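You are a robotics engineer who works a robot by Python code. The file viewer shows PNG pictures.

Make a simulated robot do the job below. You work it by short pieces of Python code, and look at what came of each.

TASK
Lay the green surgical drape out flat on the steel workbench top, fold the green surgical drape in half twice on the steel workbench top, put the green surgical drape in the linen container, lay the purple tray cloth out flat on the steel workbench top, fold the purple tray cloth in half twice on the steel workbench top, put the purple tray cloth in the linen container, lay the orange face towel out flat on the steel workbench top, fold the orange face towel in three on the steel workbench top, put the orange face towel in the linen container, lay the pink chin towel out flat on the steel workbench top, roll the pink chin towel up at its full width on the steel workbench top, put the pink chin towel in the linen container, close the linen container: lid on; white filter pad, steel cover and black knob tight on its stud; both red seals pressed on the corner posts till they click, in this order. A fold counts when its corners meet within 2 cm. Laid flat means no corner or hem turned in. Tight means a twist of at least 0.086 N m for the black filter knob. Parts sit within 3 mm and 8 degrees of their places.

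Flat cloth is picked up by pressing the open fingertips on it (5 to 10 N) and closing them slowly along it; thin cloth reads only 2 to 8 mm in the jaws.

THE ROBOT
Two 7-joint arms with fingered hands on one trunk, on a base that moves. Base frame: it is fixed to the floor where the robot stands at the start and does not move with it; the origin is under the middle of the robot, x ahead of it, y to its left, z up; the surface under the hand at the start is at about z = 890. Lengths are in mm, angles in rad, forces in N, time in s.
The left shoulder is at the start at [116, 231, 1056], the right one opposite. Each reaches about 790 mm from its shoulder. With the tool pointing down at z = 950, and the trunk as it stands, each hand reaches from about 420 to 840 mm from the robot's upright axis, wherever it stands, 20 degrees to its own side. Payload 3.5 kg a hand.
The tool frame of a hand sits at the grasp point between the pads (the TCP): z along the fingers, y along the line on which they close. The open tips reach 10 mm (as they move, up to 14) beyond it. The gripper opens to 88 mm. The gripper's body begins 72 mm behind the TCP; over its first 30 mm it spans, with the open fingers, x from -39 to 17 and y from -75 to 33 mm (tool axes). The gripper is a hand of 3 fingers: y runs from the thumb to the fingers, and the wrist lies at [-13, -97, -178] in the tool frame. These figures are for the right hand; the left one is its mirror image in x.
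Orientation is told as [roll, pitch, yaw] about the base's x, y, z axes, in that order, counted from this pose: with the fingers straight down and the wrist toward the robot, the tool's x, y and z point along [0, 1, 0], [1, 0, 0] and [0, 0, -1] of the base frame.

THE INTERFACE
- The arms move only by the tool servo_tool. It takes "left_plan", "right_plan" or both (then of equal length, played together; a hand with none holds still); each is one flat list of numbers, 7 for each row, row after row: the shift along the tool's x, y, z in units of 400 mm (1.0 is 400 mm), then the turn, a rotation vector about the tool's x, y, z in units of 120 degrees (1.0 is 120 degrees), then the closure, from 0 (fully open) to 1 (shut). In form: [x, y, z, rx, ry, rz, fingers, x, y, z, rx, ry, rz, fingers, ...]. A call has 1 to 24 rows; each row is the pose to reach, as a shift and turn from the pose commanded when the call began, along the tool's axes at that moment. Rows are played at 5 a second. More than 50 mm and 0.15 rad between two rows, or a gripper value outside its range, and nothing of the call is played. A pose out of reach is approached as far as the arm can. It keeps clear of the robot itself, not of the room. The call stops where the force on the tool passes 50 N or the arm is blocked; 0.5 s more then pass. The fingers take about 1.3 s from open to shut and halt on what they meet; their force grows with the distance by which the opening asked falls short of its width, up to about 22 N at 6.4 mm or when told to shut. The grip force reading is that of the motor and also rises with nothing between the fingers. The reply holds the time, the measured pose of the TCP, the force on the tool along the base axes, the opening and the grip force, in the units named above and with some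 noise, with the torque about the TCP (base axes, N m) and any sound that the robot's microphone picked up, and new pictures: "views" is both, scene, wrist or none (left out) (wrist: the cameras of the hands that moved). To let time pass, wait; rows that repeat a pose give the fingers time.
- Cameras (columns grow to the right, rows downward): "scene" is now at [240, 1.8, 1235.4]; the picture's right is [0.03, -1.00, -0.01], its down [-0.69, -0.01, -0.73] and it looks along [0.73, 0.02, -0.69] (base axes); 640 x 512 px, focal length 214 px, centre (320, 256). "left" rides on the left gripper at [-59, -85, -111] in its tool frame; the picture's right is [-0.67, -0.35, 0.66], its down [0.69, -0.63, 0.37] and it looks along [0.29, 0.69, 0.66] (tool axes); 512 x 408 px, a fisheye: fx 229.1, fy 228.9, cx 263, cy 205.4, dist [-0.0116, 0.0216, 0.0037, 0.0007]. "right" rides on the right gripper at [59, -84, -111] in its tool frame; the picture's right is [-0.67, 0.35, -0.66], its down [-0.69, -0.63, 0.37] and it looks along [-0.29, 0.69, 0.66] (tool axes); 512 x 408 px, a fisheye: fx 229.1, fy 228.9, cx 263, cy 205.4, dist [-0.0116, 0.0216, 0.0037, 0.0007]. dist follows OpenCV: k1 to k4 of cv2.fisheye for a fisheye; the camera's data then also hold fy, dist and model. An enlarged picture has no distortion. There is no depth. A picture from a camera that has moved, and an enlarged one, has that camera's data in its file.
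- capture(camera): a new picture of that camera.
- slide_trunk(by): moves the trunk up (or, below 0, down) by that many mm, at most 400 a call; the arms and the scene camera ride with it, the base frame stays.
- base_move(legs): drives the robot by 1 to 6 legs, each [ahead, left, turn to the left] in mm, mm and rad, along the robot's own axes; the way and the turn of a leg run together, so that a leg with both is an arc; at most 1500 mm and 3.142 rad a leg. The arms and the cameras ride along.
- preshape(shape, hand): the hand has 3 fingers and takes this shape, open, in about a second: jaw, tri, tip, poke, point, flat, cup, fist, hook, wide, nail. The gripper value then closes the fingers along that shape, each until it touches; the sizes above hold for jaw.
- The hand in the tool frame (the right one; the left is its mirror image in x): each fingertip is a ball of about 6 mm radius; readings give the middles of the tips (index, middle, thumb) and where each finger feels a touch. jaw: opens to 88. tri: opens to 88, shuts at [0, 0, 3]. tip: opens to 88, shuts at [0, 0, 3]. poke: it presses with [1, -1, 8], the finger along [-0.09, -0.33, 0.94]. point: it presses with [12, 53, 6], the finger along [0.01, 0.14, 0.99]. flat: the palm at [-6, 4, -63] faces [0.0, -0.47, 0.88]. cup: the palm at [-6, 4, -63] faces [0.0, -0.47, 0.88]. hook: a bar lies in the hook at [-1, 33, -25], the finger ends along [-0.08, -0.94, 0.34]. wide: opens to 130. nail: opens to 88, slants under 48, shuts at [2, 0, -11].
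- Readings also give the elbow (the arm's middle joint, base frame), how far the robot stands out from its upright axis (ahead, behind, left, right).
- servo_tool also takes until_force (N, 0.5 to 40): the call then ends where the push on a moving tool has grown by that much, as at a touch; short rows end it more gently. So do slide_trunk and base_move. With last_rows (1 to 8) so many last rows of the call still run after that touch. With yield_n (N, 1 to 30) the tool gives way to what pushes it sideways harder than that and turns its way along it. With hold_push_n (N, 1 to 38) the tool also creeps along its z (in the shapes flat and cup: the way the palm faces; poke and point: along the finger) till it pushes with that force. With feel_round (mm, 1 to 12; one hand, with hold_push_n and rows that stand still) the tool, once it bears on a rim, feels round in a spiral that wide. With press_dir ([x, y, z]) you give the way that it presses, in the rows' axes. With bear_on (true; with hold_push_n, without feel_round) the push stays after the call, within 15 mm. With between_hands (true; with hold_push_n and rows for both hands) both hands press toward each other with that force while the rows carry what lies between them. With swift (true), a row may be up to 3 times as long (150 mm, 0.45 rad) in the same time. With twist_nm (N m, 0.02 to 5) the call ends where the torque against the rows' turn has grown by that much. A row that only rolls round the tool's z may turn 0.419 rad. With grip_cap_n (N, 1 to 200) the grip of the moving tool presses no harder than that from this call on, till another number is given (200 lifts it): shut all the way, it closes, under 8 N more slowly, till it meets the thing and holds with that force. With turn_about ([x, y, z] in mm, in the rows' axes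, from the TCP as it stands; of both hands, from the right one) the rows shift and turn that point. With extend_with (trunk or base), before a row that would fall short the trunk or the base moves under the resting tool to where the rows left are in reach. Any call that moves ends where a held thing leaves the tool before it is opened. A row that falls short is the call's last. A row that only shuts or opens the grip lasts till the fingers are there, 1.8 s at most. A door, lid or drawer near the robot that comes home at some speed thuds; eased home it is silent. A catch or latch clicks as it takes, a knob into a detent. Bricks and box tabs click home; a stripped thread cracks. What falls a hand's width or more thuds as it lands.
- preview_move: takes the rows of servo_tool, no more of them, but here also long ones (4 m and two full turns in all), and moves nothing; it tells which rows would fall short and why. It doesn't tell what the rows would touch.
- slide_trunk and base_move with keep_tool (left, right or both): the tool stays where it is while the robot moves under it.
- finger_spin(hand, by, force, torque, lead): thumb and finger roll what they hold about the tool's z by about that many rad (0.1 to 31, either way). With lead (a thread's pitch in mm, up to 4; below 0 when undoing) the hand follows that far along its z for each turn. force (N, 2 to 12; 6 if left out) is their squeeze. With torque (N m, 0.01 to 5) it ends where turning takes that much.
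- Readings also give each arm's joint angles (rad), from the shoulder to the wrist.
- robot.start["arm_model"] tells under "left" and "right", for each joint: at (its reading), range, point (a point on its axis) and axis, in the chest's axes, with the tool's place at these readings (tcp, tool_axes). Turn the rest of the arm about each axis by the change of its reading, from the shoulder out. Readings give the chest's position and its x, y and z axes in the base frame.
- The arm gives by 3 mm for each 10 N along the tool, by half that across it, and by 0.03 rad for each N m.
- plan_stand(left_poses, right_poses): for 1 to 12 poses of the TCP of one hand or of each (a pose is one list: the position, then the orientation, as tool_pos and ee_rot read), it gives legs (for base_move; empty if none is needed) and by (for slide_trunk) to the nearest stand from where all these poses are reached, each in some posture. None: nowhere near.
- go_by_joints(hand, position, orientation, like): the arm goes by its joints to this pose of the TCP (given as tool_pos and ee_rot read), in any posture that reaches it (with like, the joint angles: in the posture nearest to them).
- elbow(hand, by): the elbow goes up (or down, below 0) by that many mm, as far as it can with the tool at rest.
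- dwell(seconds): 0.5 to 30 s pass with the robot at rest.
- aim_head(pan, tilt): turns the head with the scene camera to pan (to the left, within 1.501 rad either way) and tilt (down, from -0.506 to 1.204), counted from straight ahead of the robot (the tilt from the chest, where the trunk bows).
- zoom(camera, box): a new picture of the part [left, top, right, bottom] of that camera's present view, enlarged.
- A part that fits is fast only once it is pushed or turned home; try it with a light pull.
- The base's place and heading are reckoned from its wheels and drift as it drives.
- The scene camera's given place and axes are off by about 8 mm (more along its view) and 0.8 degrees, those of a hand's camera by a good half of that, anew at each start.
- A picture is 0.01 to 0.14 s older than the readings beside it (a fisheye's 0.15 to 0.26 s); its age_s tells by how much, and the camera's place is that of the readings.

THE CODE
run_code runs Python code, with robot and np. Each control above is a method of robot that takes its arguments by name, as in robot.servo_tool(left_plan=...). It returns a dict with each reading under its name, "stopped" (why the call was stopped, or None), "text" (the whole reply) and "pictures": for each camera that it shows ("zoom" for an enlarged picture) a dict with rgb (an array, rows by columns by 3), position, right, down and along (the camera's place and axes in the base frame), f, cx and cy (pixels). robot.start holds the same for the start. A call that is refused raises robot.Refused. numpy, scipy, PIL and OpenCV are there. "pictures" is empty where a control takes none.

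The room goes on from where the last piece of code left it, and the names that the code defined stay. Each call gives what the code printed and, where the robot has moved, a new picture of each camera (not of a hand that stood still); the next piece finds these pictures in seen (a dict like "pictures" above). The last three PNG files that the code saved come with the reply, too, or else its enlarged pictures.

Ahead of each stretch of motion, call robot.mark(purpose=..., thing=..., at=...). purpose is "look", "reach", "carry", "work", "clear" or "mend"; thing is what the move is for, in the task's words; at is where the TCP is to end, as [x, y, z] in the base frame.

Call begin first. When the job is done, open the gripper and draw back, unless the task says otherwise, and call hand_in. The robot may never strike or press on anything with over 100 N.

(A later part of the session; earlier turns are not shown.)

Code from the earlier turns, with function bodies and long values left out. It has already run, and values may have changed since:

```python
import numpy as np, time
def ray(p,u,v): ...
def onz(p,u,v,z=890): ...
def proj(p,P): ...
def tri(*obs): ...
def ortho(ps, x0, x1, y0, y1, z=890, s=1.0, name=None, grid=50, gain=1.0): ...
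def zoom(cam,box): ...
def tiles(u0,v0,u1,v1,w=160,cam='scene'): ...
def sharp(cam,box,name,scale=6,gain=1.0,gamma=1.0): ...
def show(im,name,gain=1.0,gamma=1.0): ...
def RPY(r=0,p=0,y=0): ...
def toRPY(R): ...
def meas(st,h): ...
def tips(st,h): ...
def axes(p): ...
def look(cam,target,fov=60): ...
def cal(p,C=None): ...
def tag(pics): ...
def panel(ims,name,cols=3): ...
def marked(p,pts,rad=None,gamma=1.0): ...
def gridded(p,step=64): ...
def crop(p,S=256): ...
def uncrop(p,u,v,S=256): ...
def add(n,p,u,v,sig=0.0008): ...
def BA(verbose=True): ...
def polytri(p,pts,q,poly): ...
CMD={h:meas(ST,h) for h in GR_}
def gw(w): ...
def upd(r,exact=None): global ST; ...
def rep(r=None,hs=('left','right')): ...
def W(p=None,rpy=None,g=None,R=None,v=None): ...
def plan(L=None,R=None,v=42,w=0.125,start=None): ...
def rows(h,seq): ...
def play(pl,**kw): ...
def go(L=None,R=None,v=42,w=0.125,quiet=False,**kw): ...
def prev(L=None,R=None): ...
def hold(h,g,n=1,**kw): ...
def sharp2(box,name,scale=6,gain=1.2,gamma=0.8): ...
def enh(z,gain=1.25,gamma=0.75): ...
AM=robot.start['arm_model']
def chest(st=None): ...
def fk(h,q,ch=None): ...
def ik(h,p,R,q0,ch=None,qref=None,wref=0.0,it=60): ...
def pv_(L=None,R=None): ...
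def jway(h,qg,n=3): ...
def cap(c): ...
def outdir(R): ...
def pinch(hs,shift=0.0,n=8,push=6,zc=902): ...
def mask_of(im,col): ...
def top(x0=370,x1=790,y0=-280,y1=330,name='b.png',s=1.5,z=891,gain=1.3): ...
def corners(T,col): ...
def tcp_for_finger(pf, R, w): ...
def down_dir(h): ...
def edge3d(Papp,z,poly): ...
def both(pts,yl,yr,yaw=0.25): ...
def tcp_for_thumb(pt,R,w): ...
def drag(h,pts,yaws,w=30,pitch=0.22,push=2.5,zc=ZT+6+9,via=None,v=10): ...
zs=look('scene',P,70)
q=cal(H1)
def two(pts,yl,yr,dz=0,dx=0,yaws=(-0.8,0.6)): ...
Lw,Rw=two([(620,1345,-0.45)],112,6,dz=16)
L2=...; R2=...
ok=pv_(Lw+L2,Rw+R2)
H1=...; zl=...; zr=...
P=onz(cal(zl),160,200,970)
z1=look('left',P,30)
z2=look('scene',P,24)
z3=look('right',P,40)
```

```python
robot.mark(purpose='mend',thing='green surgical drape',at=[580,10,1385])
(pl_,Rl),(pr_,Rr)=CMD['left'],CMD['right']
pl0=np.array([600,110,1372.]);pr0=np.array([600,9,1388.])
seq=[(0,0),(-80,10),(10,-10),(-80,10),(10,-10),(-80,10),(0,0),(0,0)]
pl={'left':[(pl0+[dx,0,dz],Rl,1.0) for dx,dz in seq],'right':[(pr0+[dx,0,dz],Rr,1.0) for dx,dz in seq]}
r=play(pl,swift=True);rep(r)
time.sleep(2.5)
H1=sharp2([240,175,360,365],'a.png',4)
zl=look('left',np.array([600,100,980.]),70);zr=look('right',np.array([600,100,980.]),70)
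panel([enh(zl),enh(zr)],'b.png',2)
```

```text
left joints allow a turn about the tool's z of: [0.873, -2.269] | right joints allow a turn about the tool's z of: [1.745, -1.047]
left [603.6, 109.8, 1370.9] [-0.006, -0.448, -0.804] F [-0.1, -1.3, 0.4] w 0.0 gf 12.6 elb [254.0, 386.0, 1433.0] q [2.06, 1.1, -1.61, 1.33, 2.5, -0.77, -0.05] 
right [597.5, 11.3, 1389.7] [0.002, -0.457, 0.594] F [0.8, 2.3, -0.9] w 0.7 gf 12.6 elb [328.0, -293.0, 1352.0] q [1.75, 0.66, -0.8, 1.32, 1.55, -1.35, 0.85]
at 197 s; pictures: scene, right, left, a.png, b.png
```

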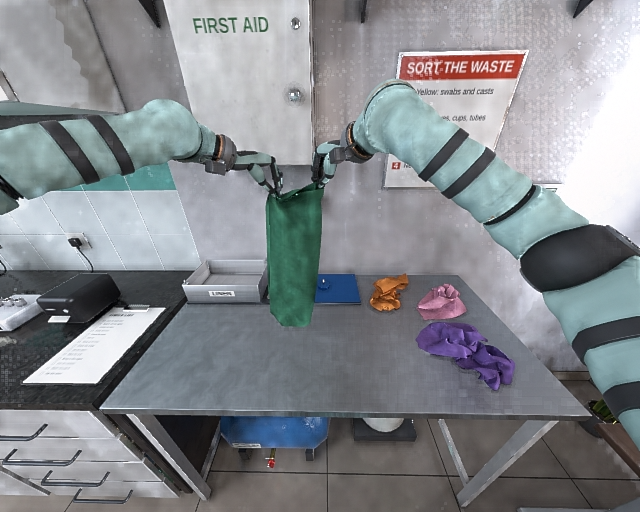

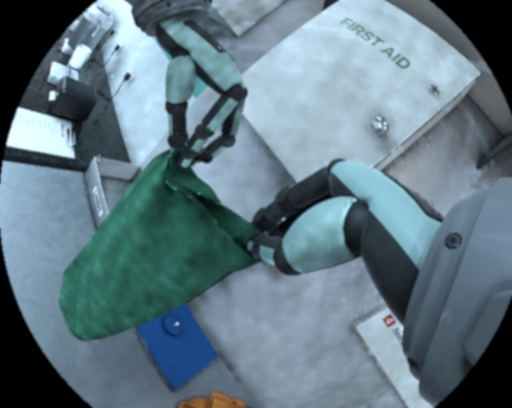

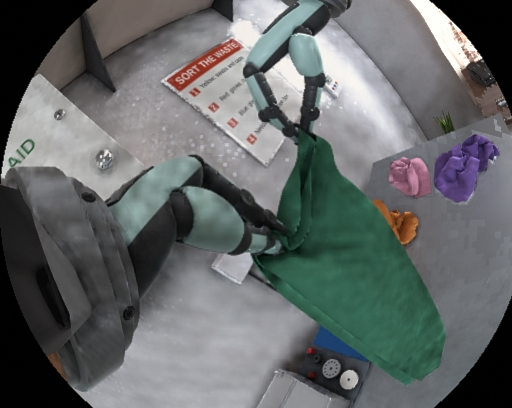

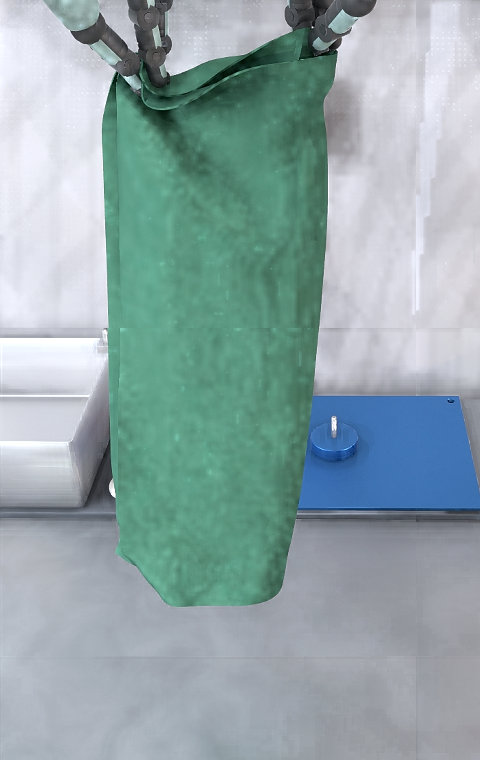

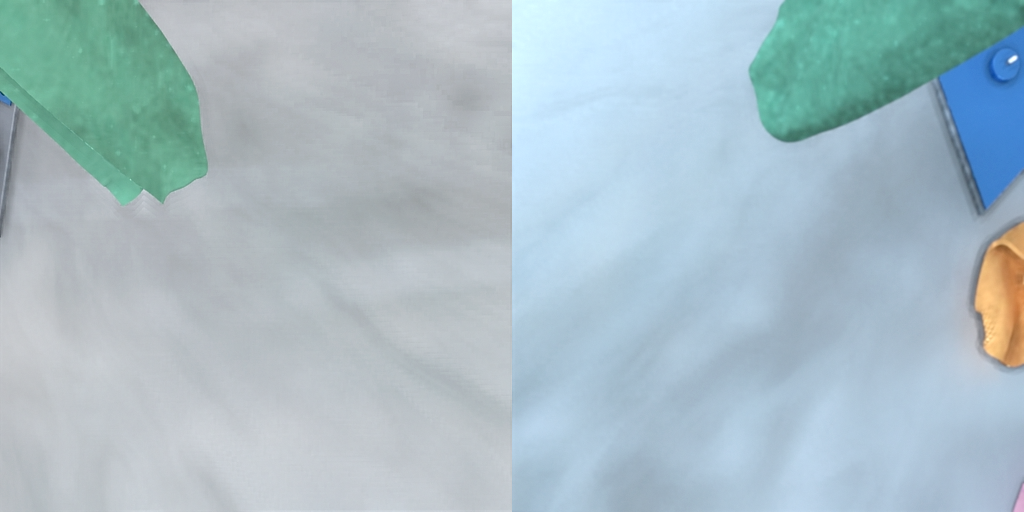

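```python
L2,R2=two([(680,1340,-0.45),(660,1300,-0.45),(600,1240,-0.4),(510,1160,-0.3),(440,1090,-0.25)],110,9,dz=14)
ok=pv_(L2,R2);print(ok)
if ok[0]:
    robot.mark(purpose='work',thing='green surgical drape',at=[440,9,1104])
    r=go(L2,R2,v=26)
    P=np.array([650,130,900.])
    zs=look('scene',P,60);zl=look('left',P,90);zr=look('right',P,90)
    panel([enh(zs),enh(zl),enh(zr)],'b.png',3)
```

```text
(True, 12, 'every row is in reach')
left joints allow a turn about the tool's z of: [0.175, -1.396] | right joints allow a turn about the tool's z of: [0.873, -5.061]
left [439.8, 109.5, 1089.6] [-0.002, -0.249, -0.801] F [0.0, -1.6, 0.1] w 0.0 gf 12.6 elb [235.0, 457.0, 1340.0] q [1.62, 1.29, -1.68, 2.23, 0.98, -0.56, 1.14] 
right [440.9, 9.8, 1104.3] [0.003, -0.261, 0.594] F [0.0, 2.0, -0.6] w 0.8 gf 12.8 elb [315.0, -363.0, 1213.0] q [1.24, 0.75, -1.06, 2.16, 1.1, -1.49, 1.51]
at 202 s; pictures: scene, right, left, b.png
```

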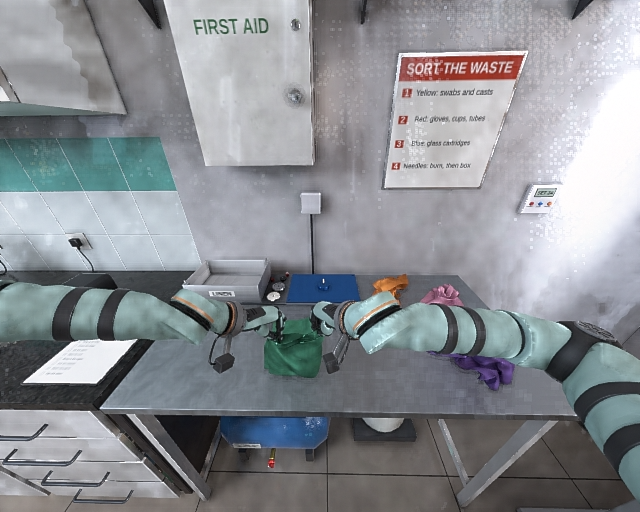

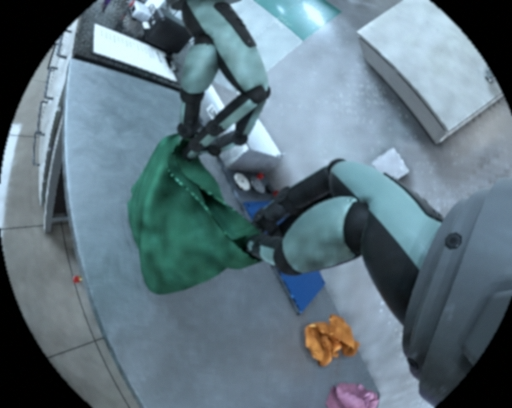

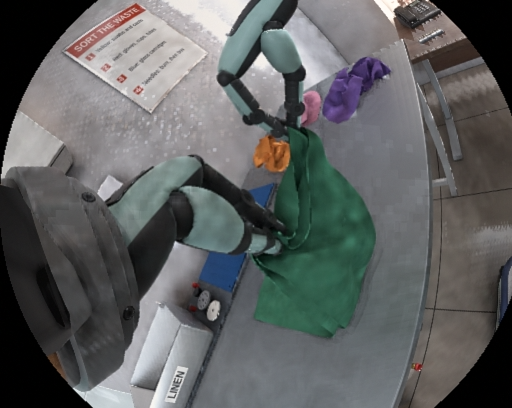

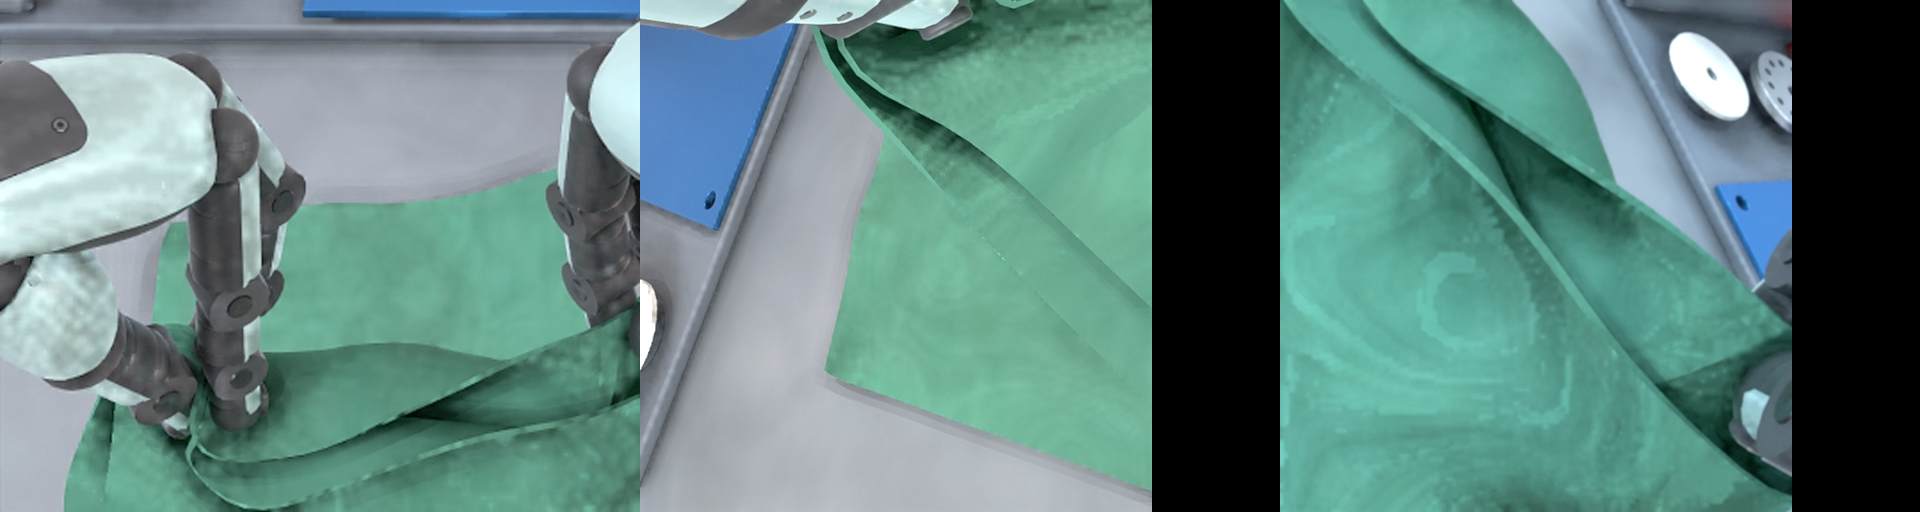

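```python
P=onz(cal(zl),187,372,892);print(P)
z1=look('left',P+[-25,0,0],36);z2=look('scene',P+[-25,0,0],22);z3=look('left',P+[-130,0,0],60)
panel([enh(z1,1.4),enh(z3,1.4),enh(z2,1.4)],'b.png',3)
```

```text
[670.8 184.2 892. ]
at 202 s; pictures: b.png
```

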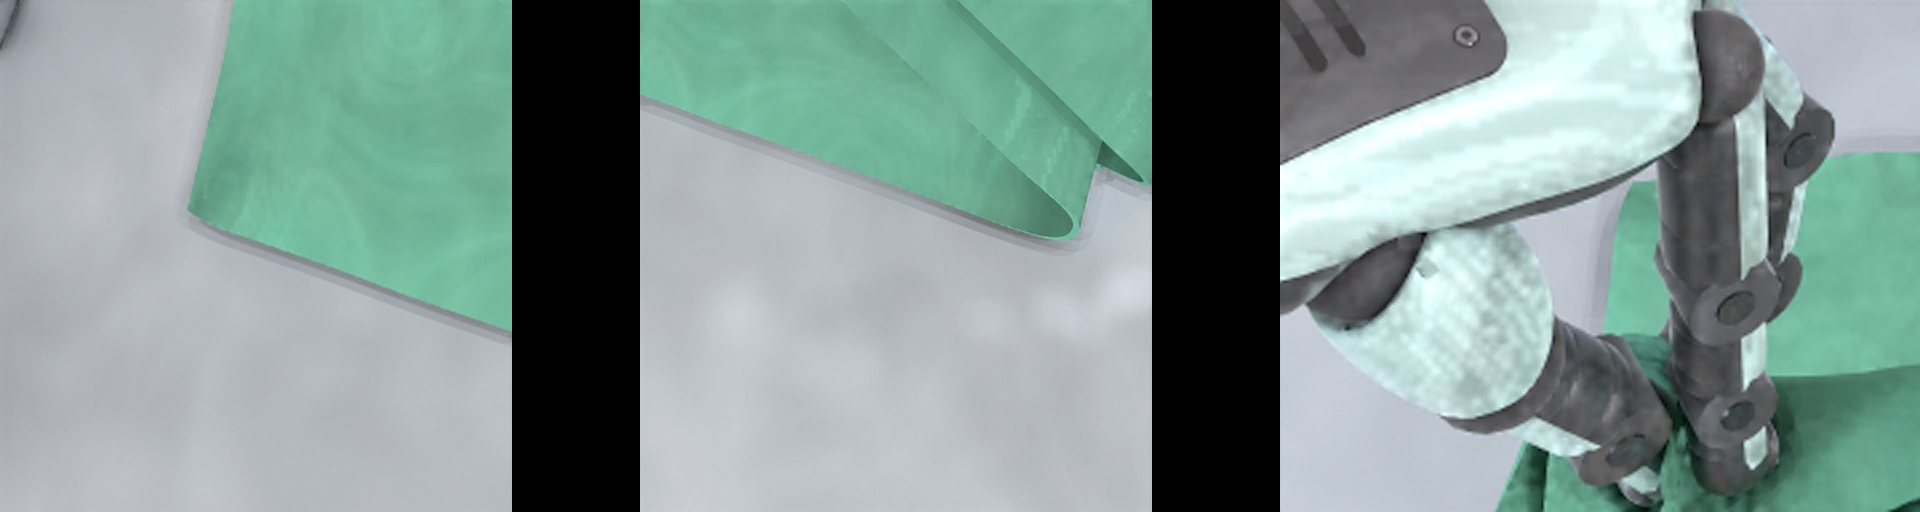

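```python
L2,R2=two([(500,1220,-0.35),(560,1370,-0.45)],110,9,dz=14)
L2[-1]['p'][1]+=40;R2[-1]['p'][1]+=40;R2[-1]['p'][2]+=25;L2[-1]['p'][2]+=25
L3=[W(g=gw(30)),W([535,195,1405]),W([560,300,1250],[-0.4,-0.3,-0.3]),W([580,270,1040],[-1.0,-0.1,0.0],g=gw(34))]
ok=pv_(L2+L3,R2);print(ok)
if ok[0]:
    robot.mark(purpose='mend',thing='green surgical drape',at=[580,270,1040])
    r=go(L2,R2,v=34,quiet=True)
    r=go(L3[:1],quiet=True);r=go(L3[1:])
    time.sleep(1.5)
    H1=sharp2([245,160,365,360],'a.png',3.5)
    zl=look('left',np.array([570,70,1020.]),170)
    panel([enh(zl)],'b.png',1)
```

```text
(True, 26, 'every row is in reach')
left joints allow a turn about the tool's z of: [1.047, -2.094]
left [583.1, 267.5, 1040.5] [-0.994, -0.096, -0.005] F [-0.9, 0.8, -0.6] w 34.7 gf 0.1 elb [201.0, 479.0, 1173.0] q [0.76, 1.13, -0.81, 1.35, 2.56, -0.63, 0.06]
at 214 s; pictures: scene, right, left, a.png, b.png
```

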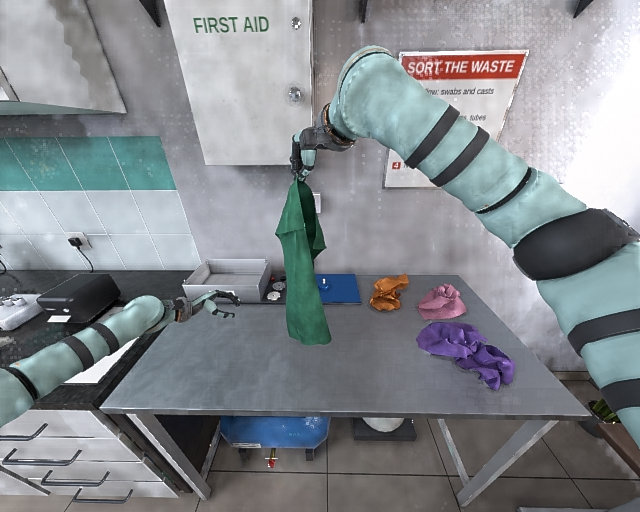

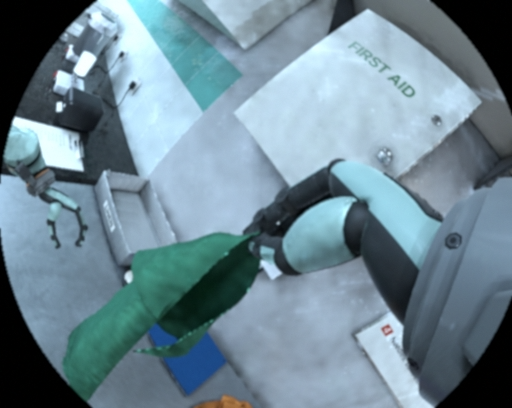

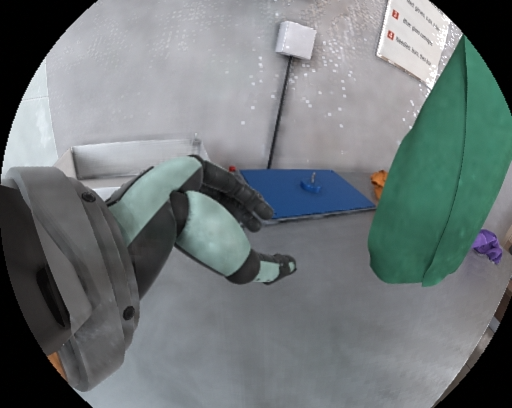

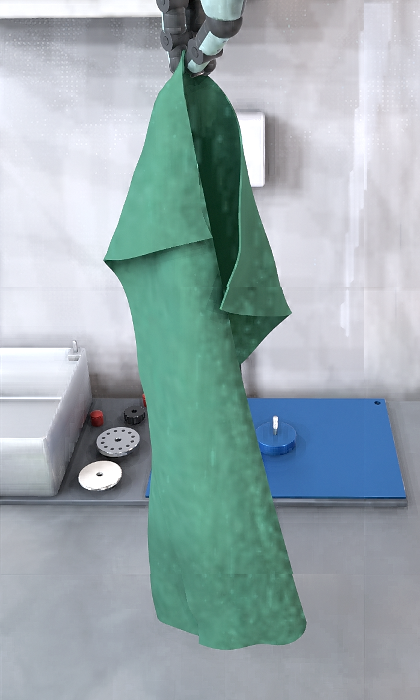

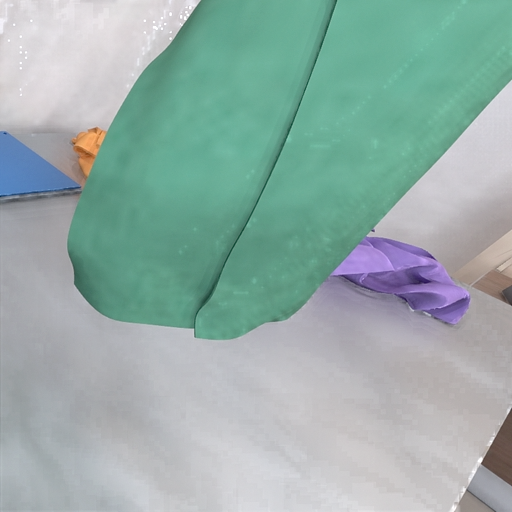

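```python
zr=look('right',np.array([530,45,1290.]),170);zl=look('left',np.array([530,45,1290.]),200)
q=cal(H1)
for n,(u,v) in dict(P1=(212,238),P2=(221,310),k2=(291,314)).items():
    o,d=ray(q,u,v);print(n,[(o+d*(x-o[0])/d[0]).round().tolist() for x in (480,530,580)])
def epi(z,q,u,v,xs=(470,620)):
    o,d=ray(q,u,v);return [o+d*(x-o[0])/d[0] for x in np.linspace(*xs,6)]
panel([marked(z,epi(z,q,221,310)+epi(z,q,212,238),None,0.7) for z in (zr,zl)],'b.png',2)
```

```text
P1 [[480.0, 37.0, 1337.0], [530.0, 41.0, 1316.0], [580.0, 46.0, 1296.0]]
P2 [[480.0, 34.0, 1294.0], [530.0, 38.0, 1268.0], [580.0, 42.0, 1242.0]]
k2 [[480.0, -6.0, 1291.0], [530.0, -7.0, 1265.0], [580.0, -8.0, 1238.0]]
at 214 s; pictures: b.png
```

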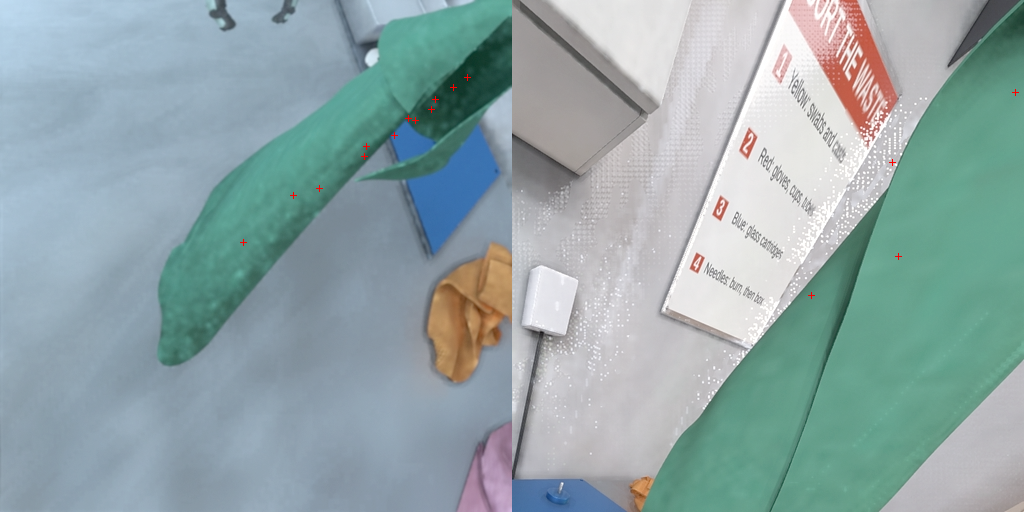

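```python
upd(robot.dwell(seconds=3))
P=np.array([545,35,1290.])
zs=look('scene',P,80);zr=look('right',P,150)
panel([enh(zs),enh(zr)],'b.png',2)
```

```text
at 217 s; pictures: scene, b.png
```

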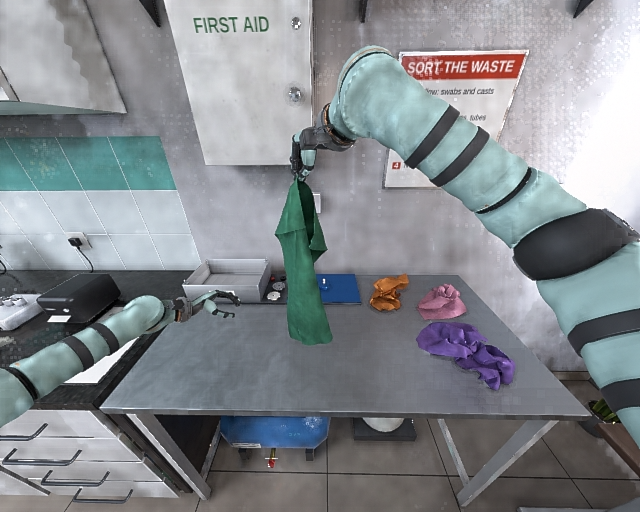

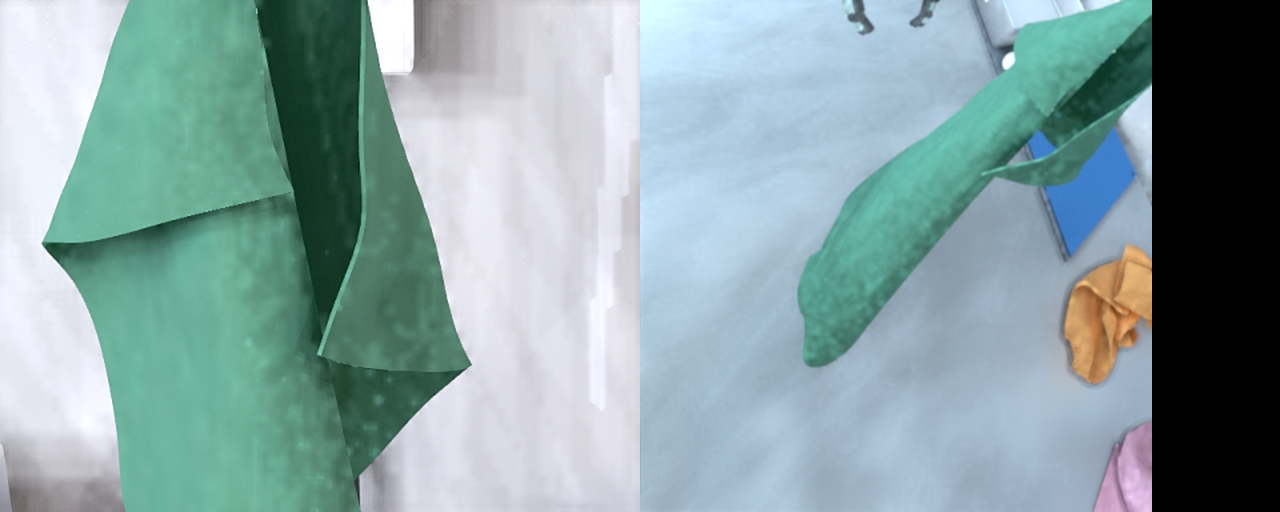

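```python
q=cal(zs)
print('P1',tri((q,291,191),(cal(zr),407,118)),'k1',tri((q,43,243),(cal(zr),378,32)))
print('P2',tri((q,319,355),(cal(zr),342,175)),'k2',tri((q,471,365),(cal(zr),436,178)))
polytri(zs,[(340,300),(360,245),(363,130)],zr,[(342,175),(385,163),(410,154),(450,127),(490,100),(512,85)])
polytri(zs,[(360,366),(410,372)],zr,[(342,175),(375,182),(400,186),(436,180)]);
```

```text
P1 (array([ 531.9,   42.2, 1315.8]), [0.2, 0.2]) k1 (array([ 553.6,  113.1, 1290.9]), [1.8, 1.8])
P2 (array([ 514.4,   35.3, 1276.2]), [0.5, 0.5]) k2 (array([ 595.9,   -6.6, 1230. ]), [0.6, 0.6])
(340, 300) [ 526.1   29.6 1286.8] [0.1, 0.1]
(360, 245) [ 538.2   24.4 1297.5] [0.0, 0.0]
(363, 130) [ 562.6   24.  1321.5] [0.0, 0.0]
(360, 366) [ 531.6   25.  1263.8] [0.1, 0.1]
(410, 372) [ 552.6   11.6 1250.7] [0.1, 0.1]
at 217 s; pictures: none, as the robot has not moved
```

```python
def frame(tz,ty):
    tz=np.array(tz,float);tz/=np.linalg.norm(tz);ty=np.array(ty,float);ty-=tz*(ty@tz);ty/=np.linalg.norm(ty)
    return np.stack([np.cross(ty,tz),ty,tz],1)
PG=np.array([530,25,1277.])
for tz,ty in (([0.72,-0.5,-0.45],[0.5,0.85,0.05]),([0.8,-0.5,-0.3],[0.5,0.85,0.05]),([0.62,-0.55,-0.55],[0.6,0.8,0.1])):
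    Rm=frame(tz,ty)
    Lw=[W([480,210,1190],[-0.9,-0.4,0.2]),W(PG-Rm[:,2]*65,R=Rm,g=gw(22)),W(PG-Rm[:,2]*2,v=18)]
    rest=[W([520,100,1400],[0,-0.4,0.0])]
    ok=pv_(Lw+rest);print(toRPY(Rm).round(2).tolist(),ok)
    if ok[0]: break
if ok[0]:
    robot.mark(purpose='reach',thing='green surgical drape',at=PG.tolist())
    r=go(Lw)
    panel([enh(look('left',PG,110)),enh(look('right',PG,70))],'b.png',2)
```

```text
[-1.1, -0.01, 0.96] (False, 28, 'left hand would fall short: row 8, 9, 10, 11, 12, 13, 14, 15, 16, 17, 18, 19, 20, 21, 22, 23, 24 (row 8: joint 3, 5 at its end (1 is at the shoulder); short by 34.0 mm and 0.122 rad; another posture of the arm reaches the last pos')
[-1.26, -0.04, 1.0] (False, 29, 'left hand would fall short: row 8, 9, 10, 11, 12, 13, 14, 15, 16, 17, 18, 19, 20, 21, 22, 23, 24 (row 8: joint 3, 5 at its end (1 is at the shoulder); short by 30.0 mm and 0.122 rad; another posture of the arm reaches the last pos')
[-0.98, -0.03, 0.82] (False, 25, 'left hand would fall short: row 8, 9, 10, 11, 12, 13, 14, 15, 16, 17, 18, 19, 20, 21, 22, 23, 24 (row 8: joint 3, 5 at its end (1 is at the shoulder); short by 37.0 mm and 0.105 rad; another posture of the arm reaches the last pos')
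at 217 s; pictures: scene
```

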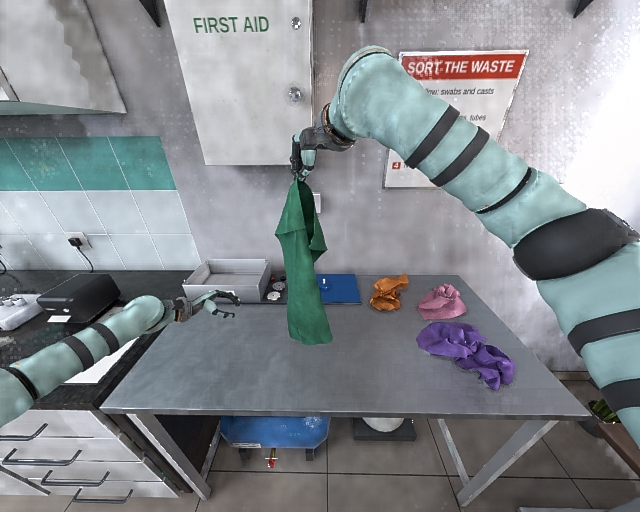

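```python
import itertools
def search(h,make,cands,show=2):
    n=0
    for c in cands:
        ws=make(c);ok=pv_(**{'L' if h=='left' else 'R':ws})
        if ok[0]: print('found',c,ok[1]);return ws
        if n<show: print(c,ok[2][:150])
        n+=1
    print('none')
Rm=frame([0.72,-0.5,-0.45],[0.5,0.85,0.05])
mk=lambda c:[W([520,230,1160],c),W(PG-Rm[:,2]*65,R=Rm,g=gw(22)),W(PG-Rm[:,2]*2,v=18),W([520,100,1400],[0,-0.4,0.0])]
ws=search('left',mk,[(-0.9,0.1,0.5),(-0.8,0.2,0.7),(-0.7,0.1,0.6),(-0.6,0.2,0.8),(-0.9,0.4,0.6),(-0.5,0,0.5)])
if ws:
    robot.mark(purpose='reach',thing='green surgical drape',at=PG.tolist())
    r=go(ws[:3])
    panel([enh(look('left',PG,110)),enh(look('right',PG,70))],'b.png',2)
```

```text
(-0.9, 0.1, 0.5) left hand would fall short: row 5, 6, 7, 8, 9, 10, 11, 12, 13, 14, 15, 16, 17, 18, 19, 20, 21, 22, 23, 24 (row 5: joint 3, 5 at its end (1 is at the s
found (-0.8, 0.2, 0.7) 31
left hand out of reach, approached as far as the arm can: row 13 (row 13: joint 6, 7 at its end (1 is at the shoulder); short by 39.0 mm and 0.07 rad) | left joints allow a turn about the tool's z of: [6.283, 0.0]
left [492.0, 117.8, 1271.5] [-0.994, 0.056, 0.855] F [-0.1, -0.2, -0.7] w 24.3 gf 0.0 elb [296.0, 264.0, 1100.0] q [0.97, 0.26, -0.16, 2.26, 1.39, -2.89, 3.02]
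at 223 s; pictures: scene, left, b.png
```

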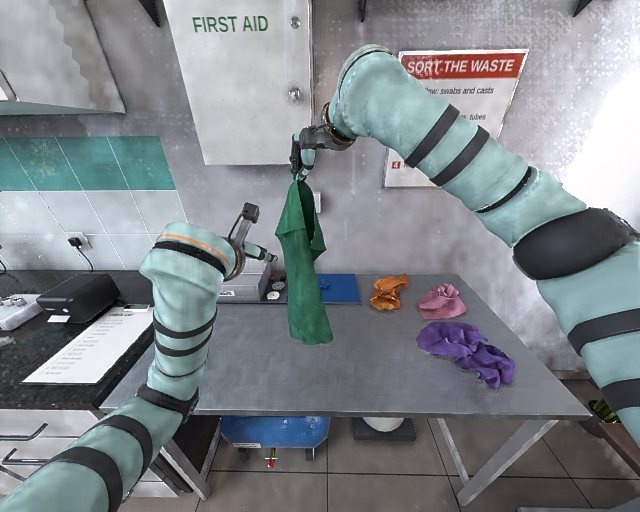

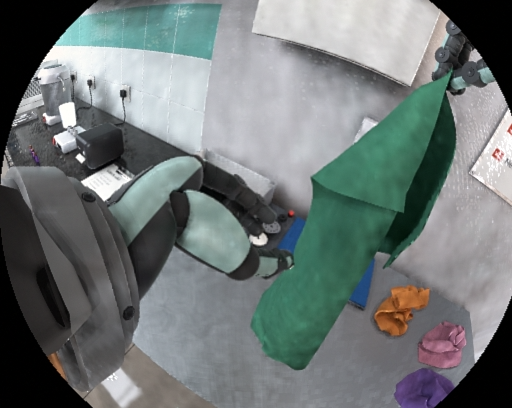

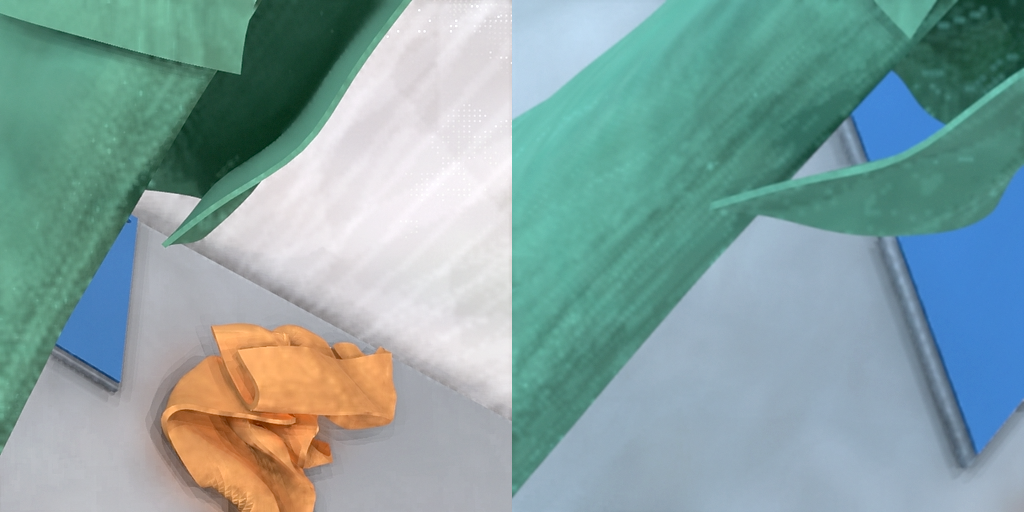

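```python
robot.mark(purpose='reach',thing='green surgical drape',at=PG.tolist())
r=upd(robot.elbow(hand='left',by=220));rep(r,['left'])
Lw=[W(PG-Rm[:,2]*60,R=Rm,g=gw(22)),W(PG-Rm[:,2]*2,v=18)]
ok=pv_(Lw);print(ok,pv_(Lw+[W([520,100,1400],[0,-0.4,0.0])]))
if ok[0]:
    r=go(Lw)
    panel([enh(look('left',PG,110)),enh(look('right',PG,70))],'b.png',2)
```

```text
left hand out of reach, approached as far as the arm can: row 1
left [491.8, 117.3, 1271.5] [-0.994, 0.056, 0.855] F [-0.6, -0.9, -0.3] w 24.3 gf 0.1 elb [296.0, 264.0, 1100.0] q [0.97, 0.26, -0.16, 2.26, 1.39, -2.89, 3.02] 
(False, 6, 'left hand would fall short: row 1 (row 1: joint 6, 7 at its end (1 is at the shoulder); short by 13.0 mm and 0.017 rad; another posture of the arm reaches the last pose; with extend_with the robot looks for a place from which the ') (False, 17, 'left hand would fall short: row 1 (row 1: joint 6, 7 at its end (1 is at the shoulder); short by 12.0 mm and 0.017 rad; another posture of the arm reaches the last pose; with extend_with the robot looks for a place from which the ')
at 224 s; pictures: scene
```

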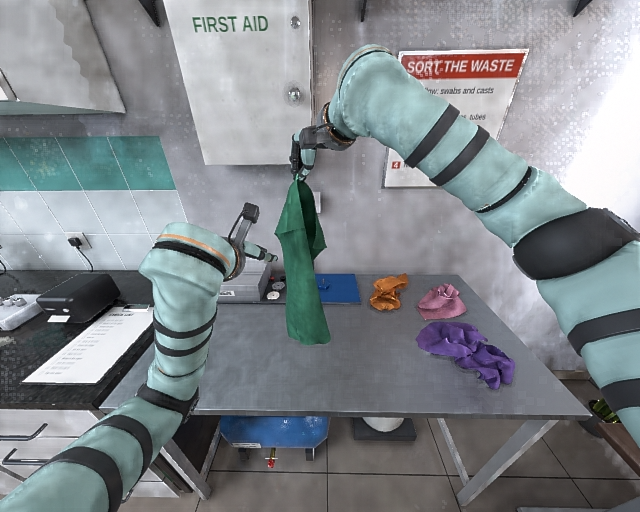

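```python
def iks(h,p,R,n=40,seed=0):
    rng=np.random.default_rng(seed);lo,hi=np.array(AM[h]['range']).T;out=[]
    for i in range(n):
        q0=np.array([rng.uniform(0,2.4),rng.uniform(0.3,1.4),rng.uniform(-2,-0.3),1.6,rng.uniform(-1,2.5),rng.uniform(-2.2,-0.4),rng.uniform(-1,2.5)])
        q,e,a=ik(h,p,R,q0)
        if e<1 and a<0.01: out.append((np.minimum(q-lo,hi-q).min(),q))
    out.sort(key=lambda t:-t[0]);return out
for m,q in iks('left',PG,Rm,16)[:8]: print(round(m,2),q.round(2).tolist(),fk('left',q)[3][3].round())
for e in ([-0.9,-0.1,0.5],[-0.9,-0.2,0.6],[-0.8,-0.3,0.7]):
    Lw=[W([488,110,1275],e),W(PG-Rm[:,2]*60,R=Rm,g=gw(22)),W(PG-Rm[:,2]*2,v=18)];print(e,pv_(Lw))
```

```text
0.37 [1.88, 0.81, -1.44, 2.02, 1.34, -1.94, -2.63] [ 310.  322. 1385.]
0.36 [1.01, -0.04, -0.32, 1.98, 0.47, -2.33, 2.59] [ 285.  172. 1097.]
0.36 [1.85, 0.8, -1.4, 2.02, 1.33, -1.96, -2.64] [ 312.  324. 1377.]
0.33 [1.0, -0.07, -0.3, 1.98, 0.42, -2.3, 2.54] [ 280.  163. 1094.]
0.32 [1.03, 0.02, -0.36, 1.98, 0.55, -2.37, 2.68] [ 292.  185. 1103.]
0.31 [1.0, -0.09, -0.29, 1.98, 0.39, -2.29, 2.51] [ 278.  159. 1092.]
0.3 [0.99, -0.1, -0.28, 1.98, 0.38, -2.28, 2.5] [ 277.  157. 1091.]
0.28 [0.99, -0.13, -0.26, 1.98, 0.34, -2.26, 2.45] [ 273.  150. 1089.]
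[-0.9, -0.1, 0.5] (True, 12, 'every row is in reach')
[-0.9, -0.2, 0.6] (True, 11, 'every row is in reach')
[-0.8, -0.3, 0.7] (True, 12, 'every row is in reach')
at 224 s; pictures: scene
```

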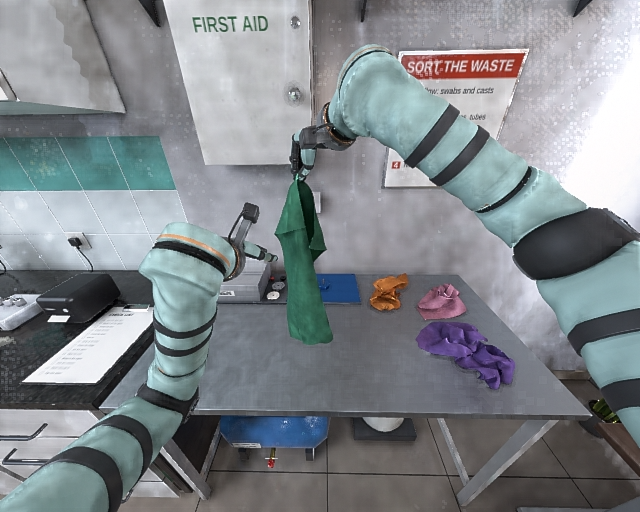

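```python
Lw=[W([482,85,1290],[-0.95,-0.15,0.72]),W(PG-Rm[:,2]*45,R=Rm,g=gw(22)),W(PG-Rm[:,2]*2,v=18)]
ok=pv_(Lw);print(ok)
if ok[0]:
    r=go(Lw)
    panel([enh(look('left',PG,110)),enh(look('right',PG,70))],'b.png',2)
```

```text
(True, 8, 'every row is in reach')
left joints allow a turn about the tool's z of: [4.887, -0.349]
left [526.3, 24.8, 1277.4] [-1.096, -0.007, 0.961] F [0.2, 0.3, 0.1] w 23.1 gf 0.0 elb [304.0, 206.0, 1117.0] q [1.07, 0.11, -0.42, 2.02, 0.73, -2.49, 2.87]
at 227 s; pictures: scene, left, b.png
```

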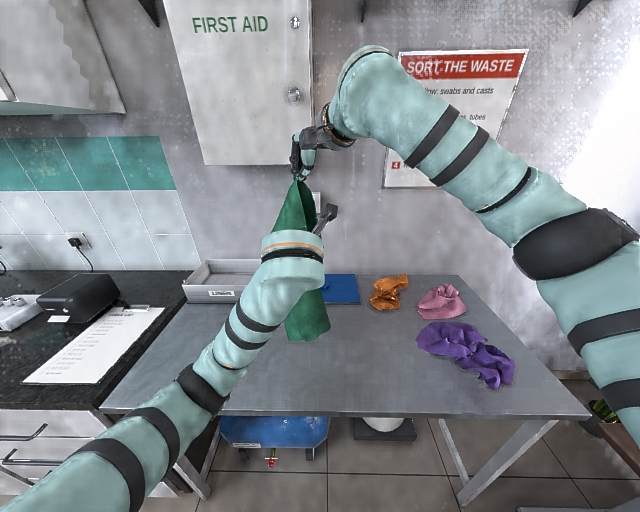

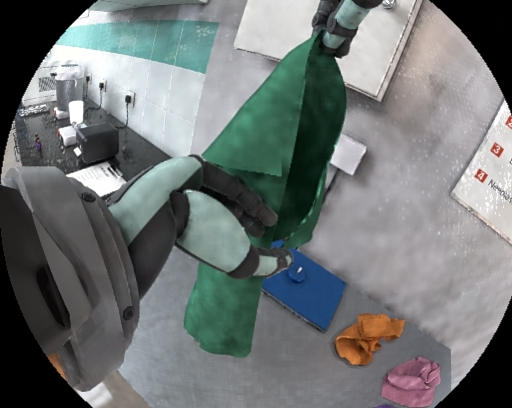

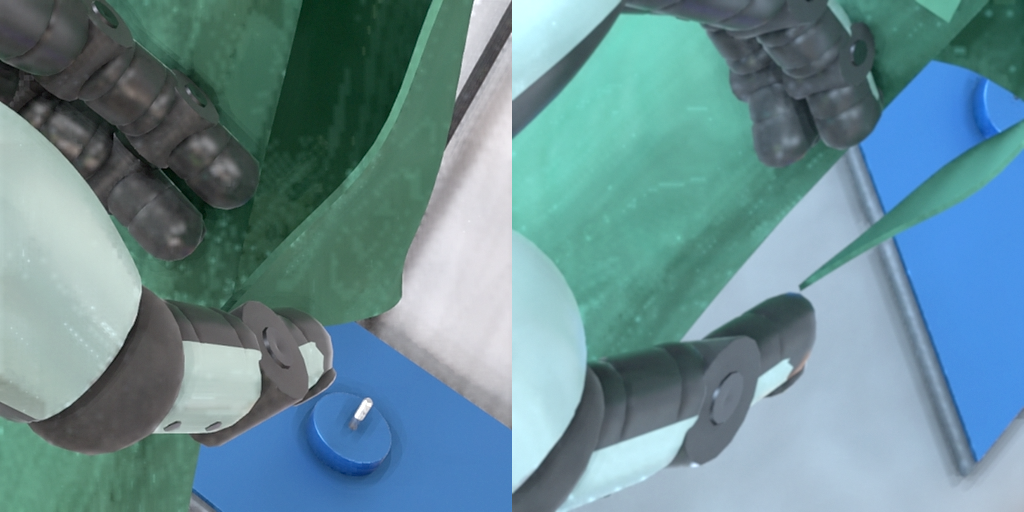

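```python
a=look('left',PG,110);b=look('right',PG,70)
P2,e=tri((cal(a),220,314),(cal(b),288,290));print(P2,e)
k,e=tri((cal(a),355,165),(cal(b),460,150));print(k,e)
p,R_=CMD['left'];print(R_.T@(P2-p),R_.T@(k-p))
panel([marked(a,[P2,k],None,.7),marked(b,[P2,k],None,.7)],'b.png',2)
```

```text
[ 522.5   18.5 1272.1] [5.3, 5.3]
[ 556.3   18.5 1285.9] [2.5, 2.5]
[ 5.4 -9.7  2. ] [-19.3   9.9  20.5]
at 231 s; pictures: b.png
```

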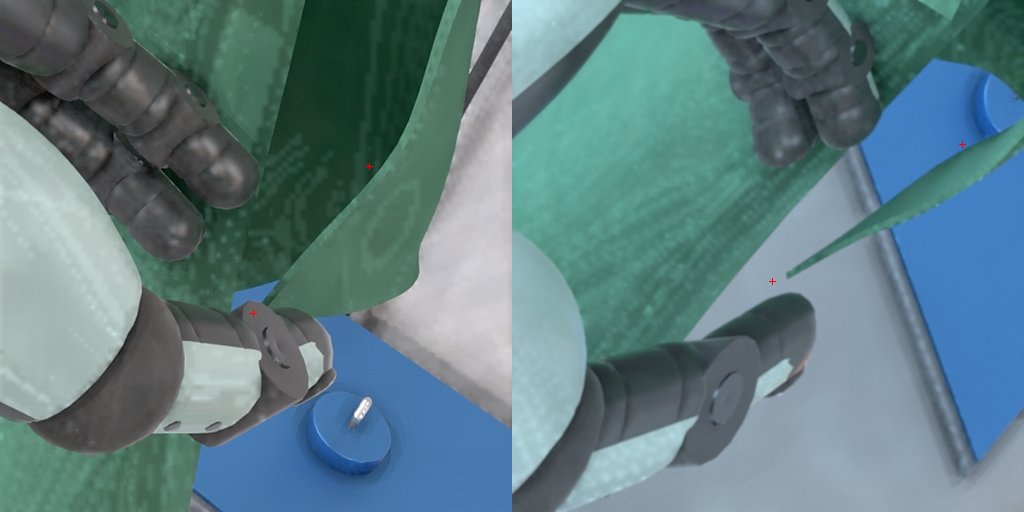

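```python
P2,e=tri((cal(a),262,304),(cal(b),275,275));print(P2,e,R_.T@(P2-p))
tg=P2+R_@np.array([-4,7,17.]);print(R_.T@(tg-p))
r=go([W(tg)],v=14,quiet=True)
a=look('left',tg,110);b=look('right',tg,70)
panel([enh(a),enh(b)],'b.png',2)
```

```text
[ 524.2   18.1 1273.4] [0.2, 0.2] [ 3.5 -9.1  2.9]
[-0.5 -2.1 19.9]
at 232 s; pictures: scene, left, b.png
```

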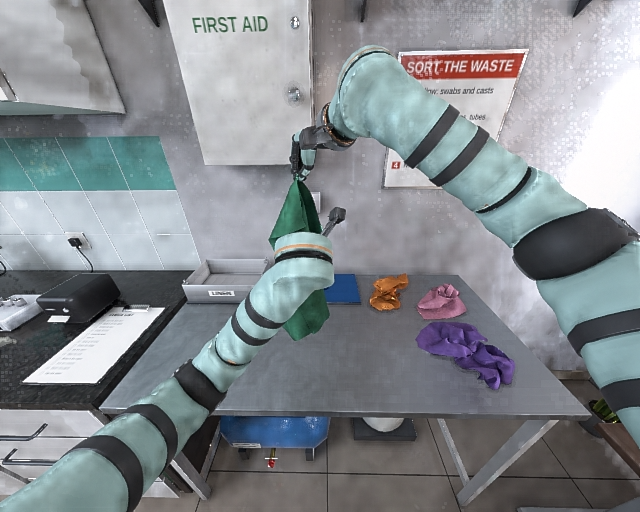

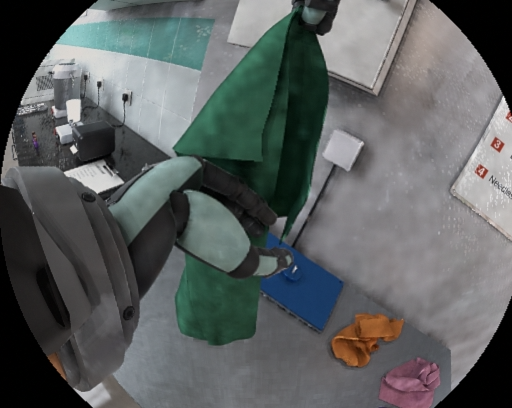

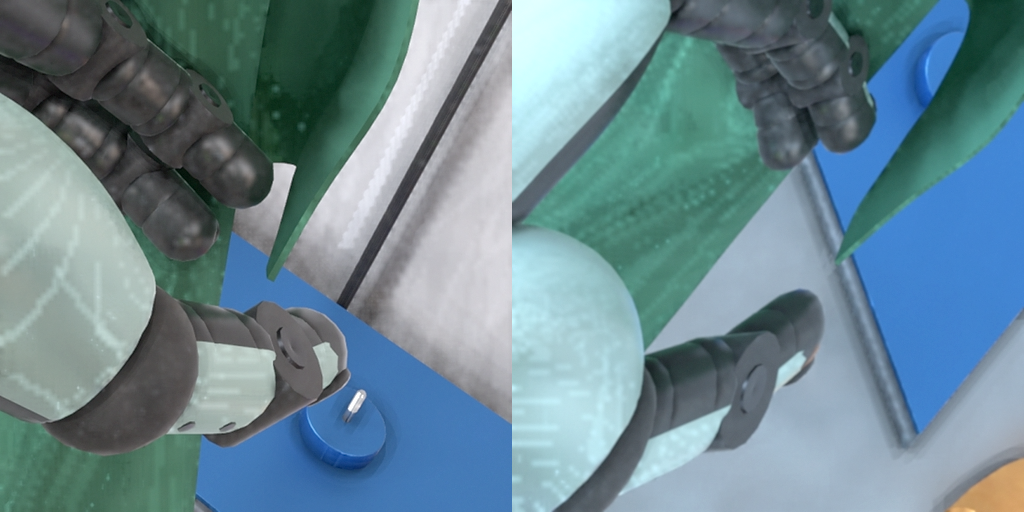

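```python
p,R_=CMD['left']
Lw=[W(p-R_[:,2]*65),W([470,135,1310],[-1.05,0,0.55],g=gw(26))]
Rw=[W(),W(CMD['right'][0],[0,-0.4,-0.3])]
ok=pv_(Lw,Rw);print(ok)
if ok[0]:
    r=go(Lw,Rw,w=0.09)
    upd(robot.dwell(seconds=3))
    P=np.array([530,60,1280.])
    zl=look('left',P,170);zr=look('right',P,150)
    panel([enh(zl),enh(zr)],'b.png',2)
```

```text
(False, 10, "left hand would fall short: row 9, 10 (row 9: the arm would meet the robot's body; short by 7.0 mm and 0.052 rad; another posture of the arm reaches the last pose; with extend_with the robot looks for a place from which the rows a")
at 236 s; pictures: scene
```

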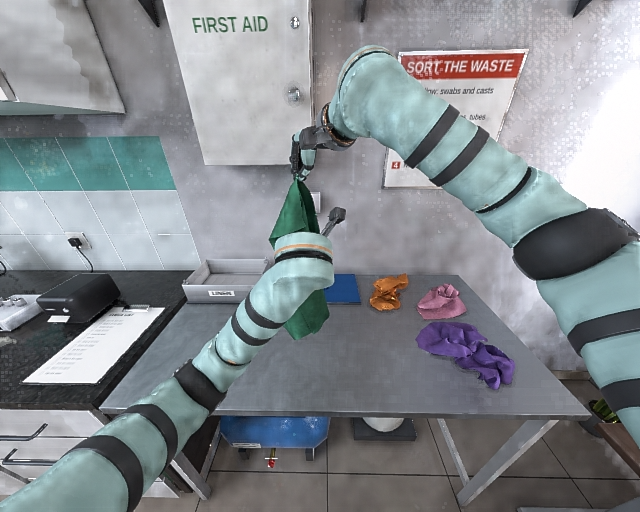

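```python
Lw=[W(p-R_[:,2]*15),W([528,70,1290],[-1.05,0,0.55],g=gw(26))]
Rw=[W([600,20,1412],[0,-0.42,0.4]),W([615,-15,1405],[0,-0.4,-0.3])]
ok=pv_(Lw,Rw);print(ok)
if ok[0]:
    r=go(Lw,Rw,w=0.09,v=20)
    upd(robot.dwell(seconds=3))
    P=np.array([580,10,1280.])
    zl=look('left',P,170);zr=look('right',P,150)
    panel([enh(zl),enh(zr)],'b.png',2)
```

```text
(True, 9, 'every row is in reach')
left joints allow a turn about the tool's z of: [1.396, -0.349] | right joints allow a turn about the tool's z of: [0.524, -1.571]
left [525.1, 69.4, 1289.4] [-1.048, -0.002, 0.554] F [-0.2, -0.1, 0.5] w 25.6 gf 0.1 elb [300.0, 287.0, 1120.0] q [1.0, 0.35, -0.18, 2.1, 1.11, -2.14, 2.42] 
right [614.4, -12.2, 1403.9] [0.006, -0.398, -0.306] F [-0.2, -0.5, 0.6] w 0.8 gf 12.8 elb [312.0, -199.0, 1414.0] q [2.04, 0.42, -1.09, 0.97, 1.48, -2.0, 1.8]
at 243 s; pictures: scene, right, left, b.png
```

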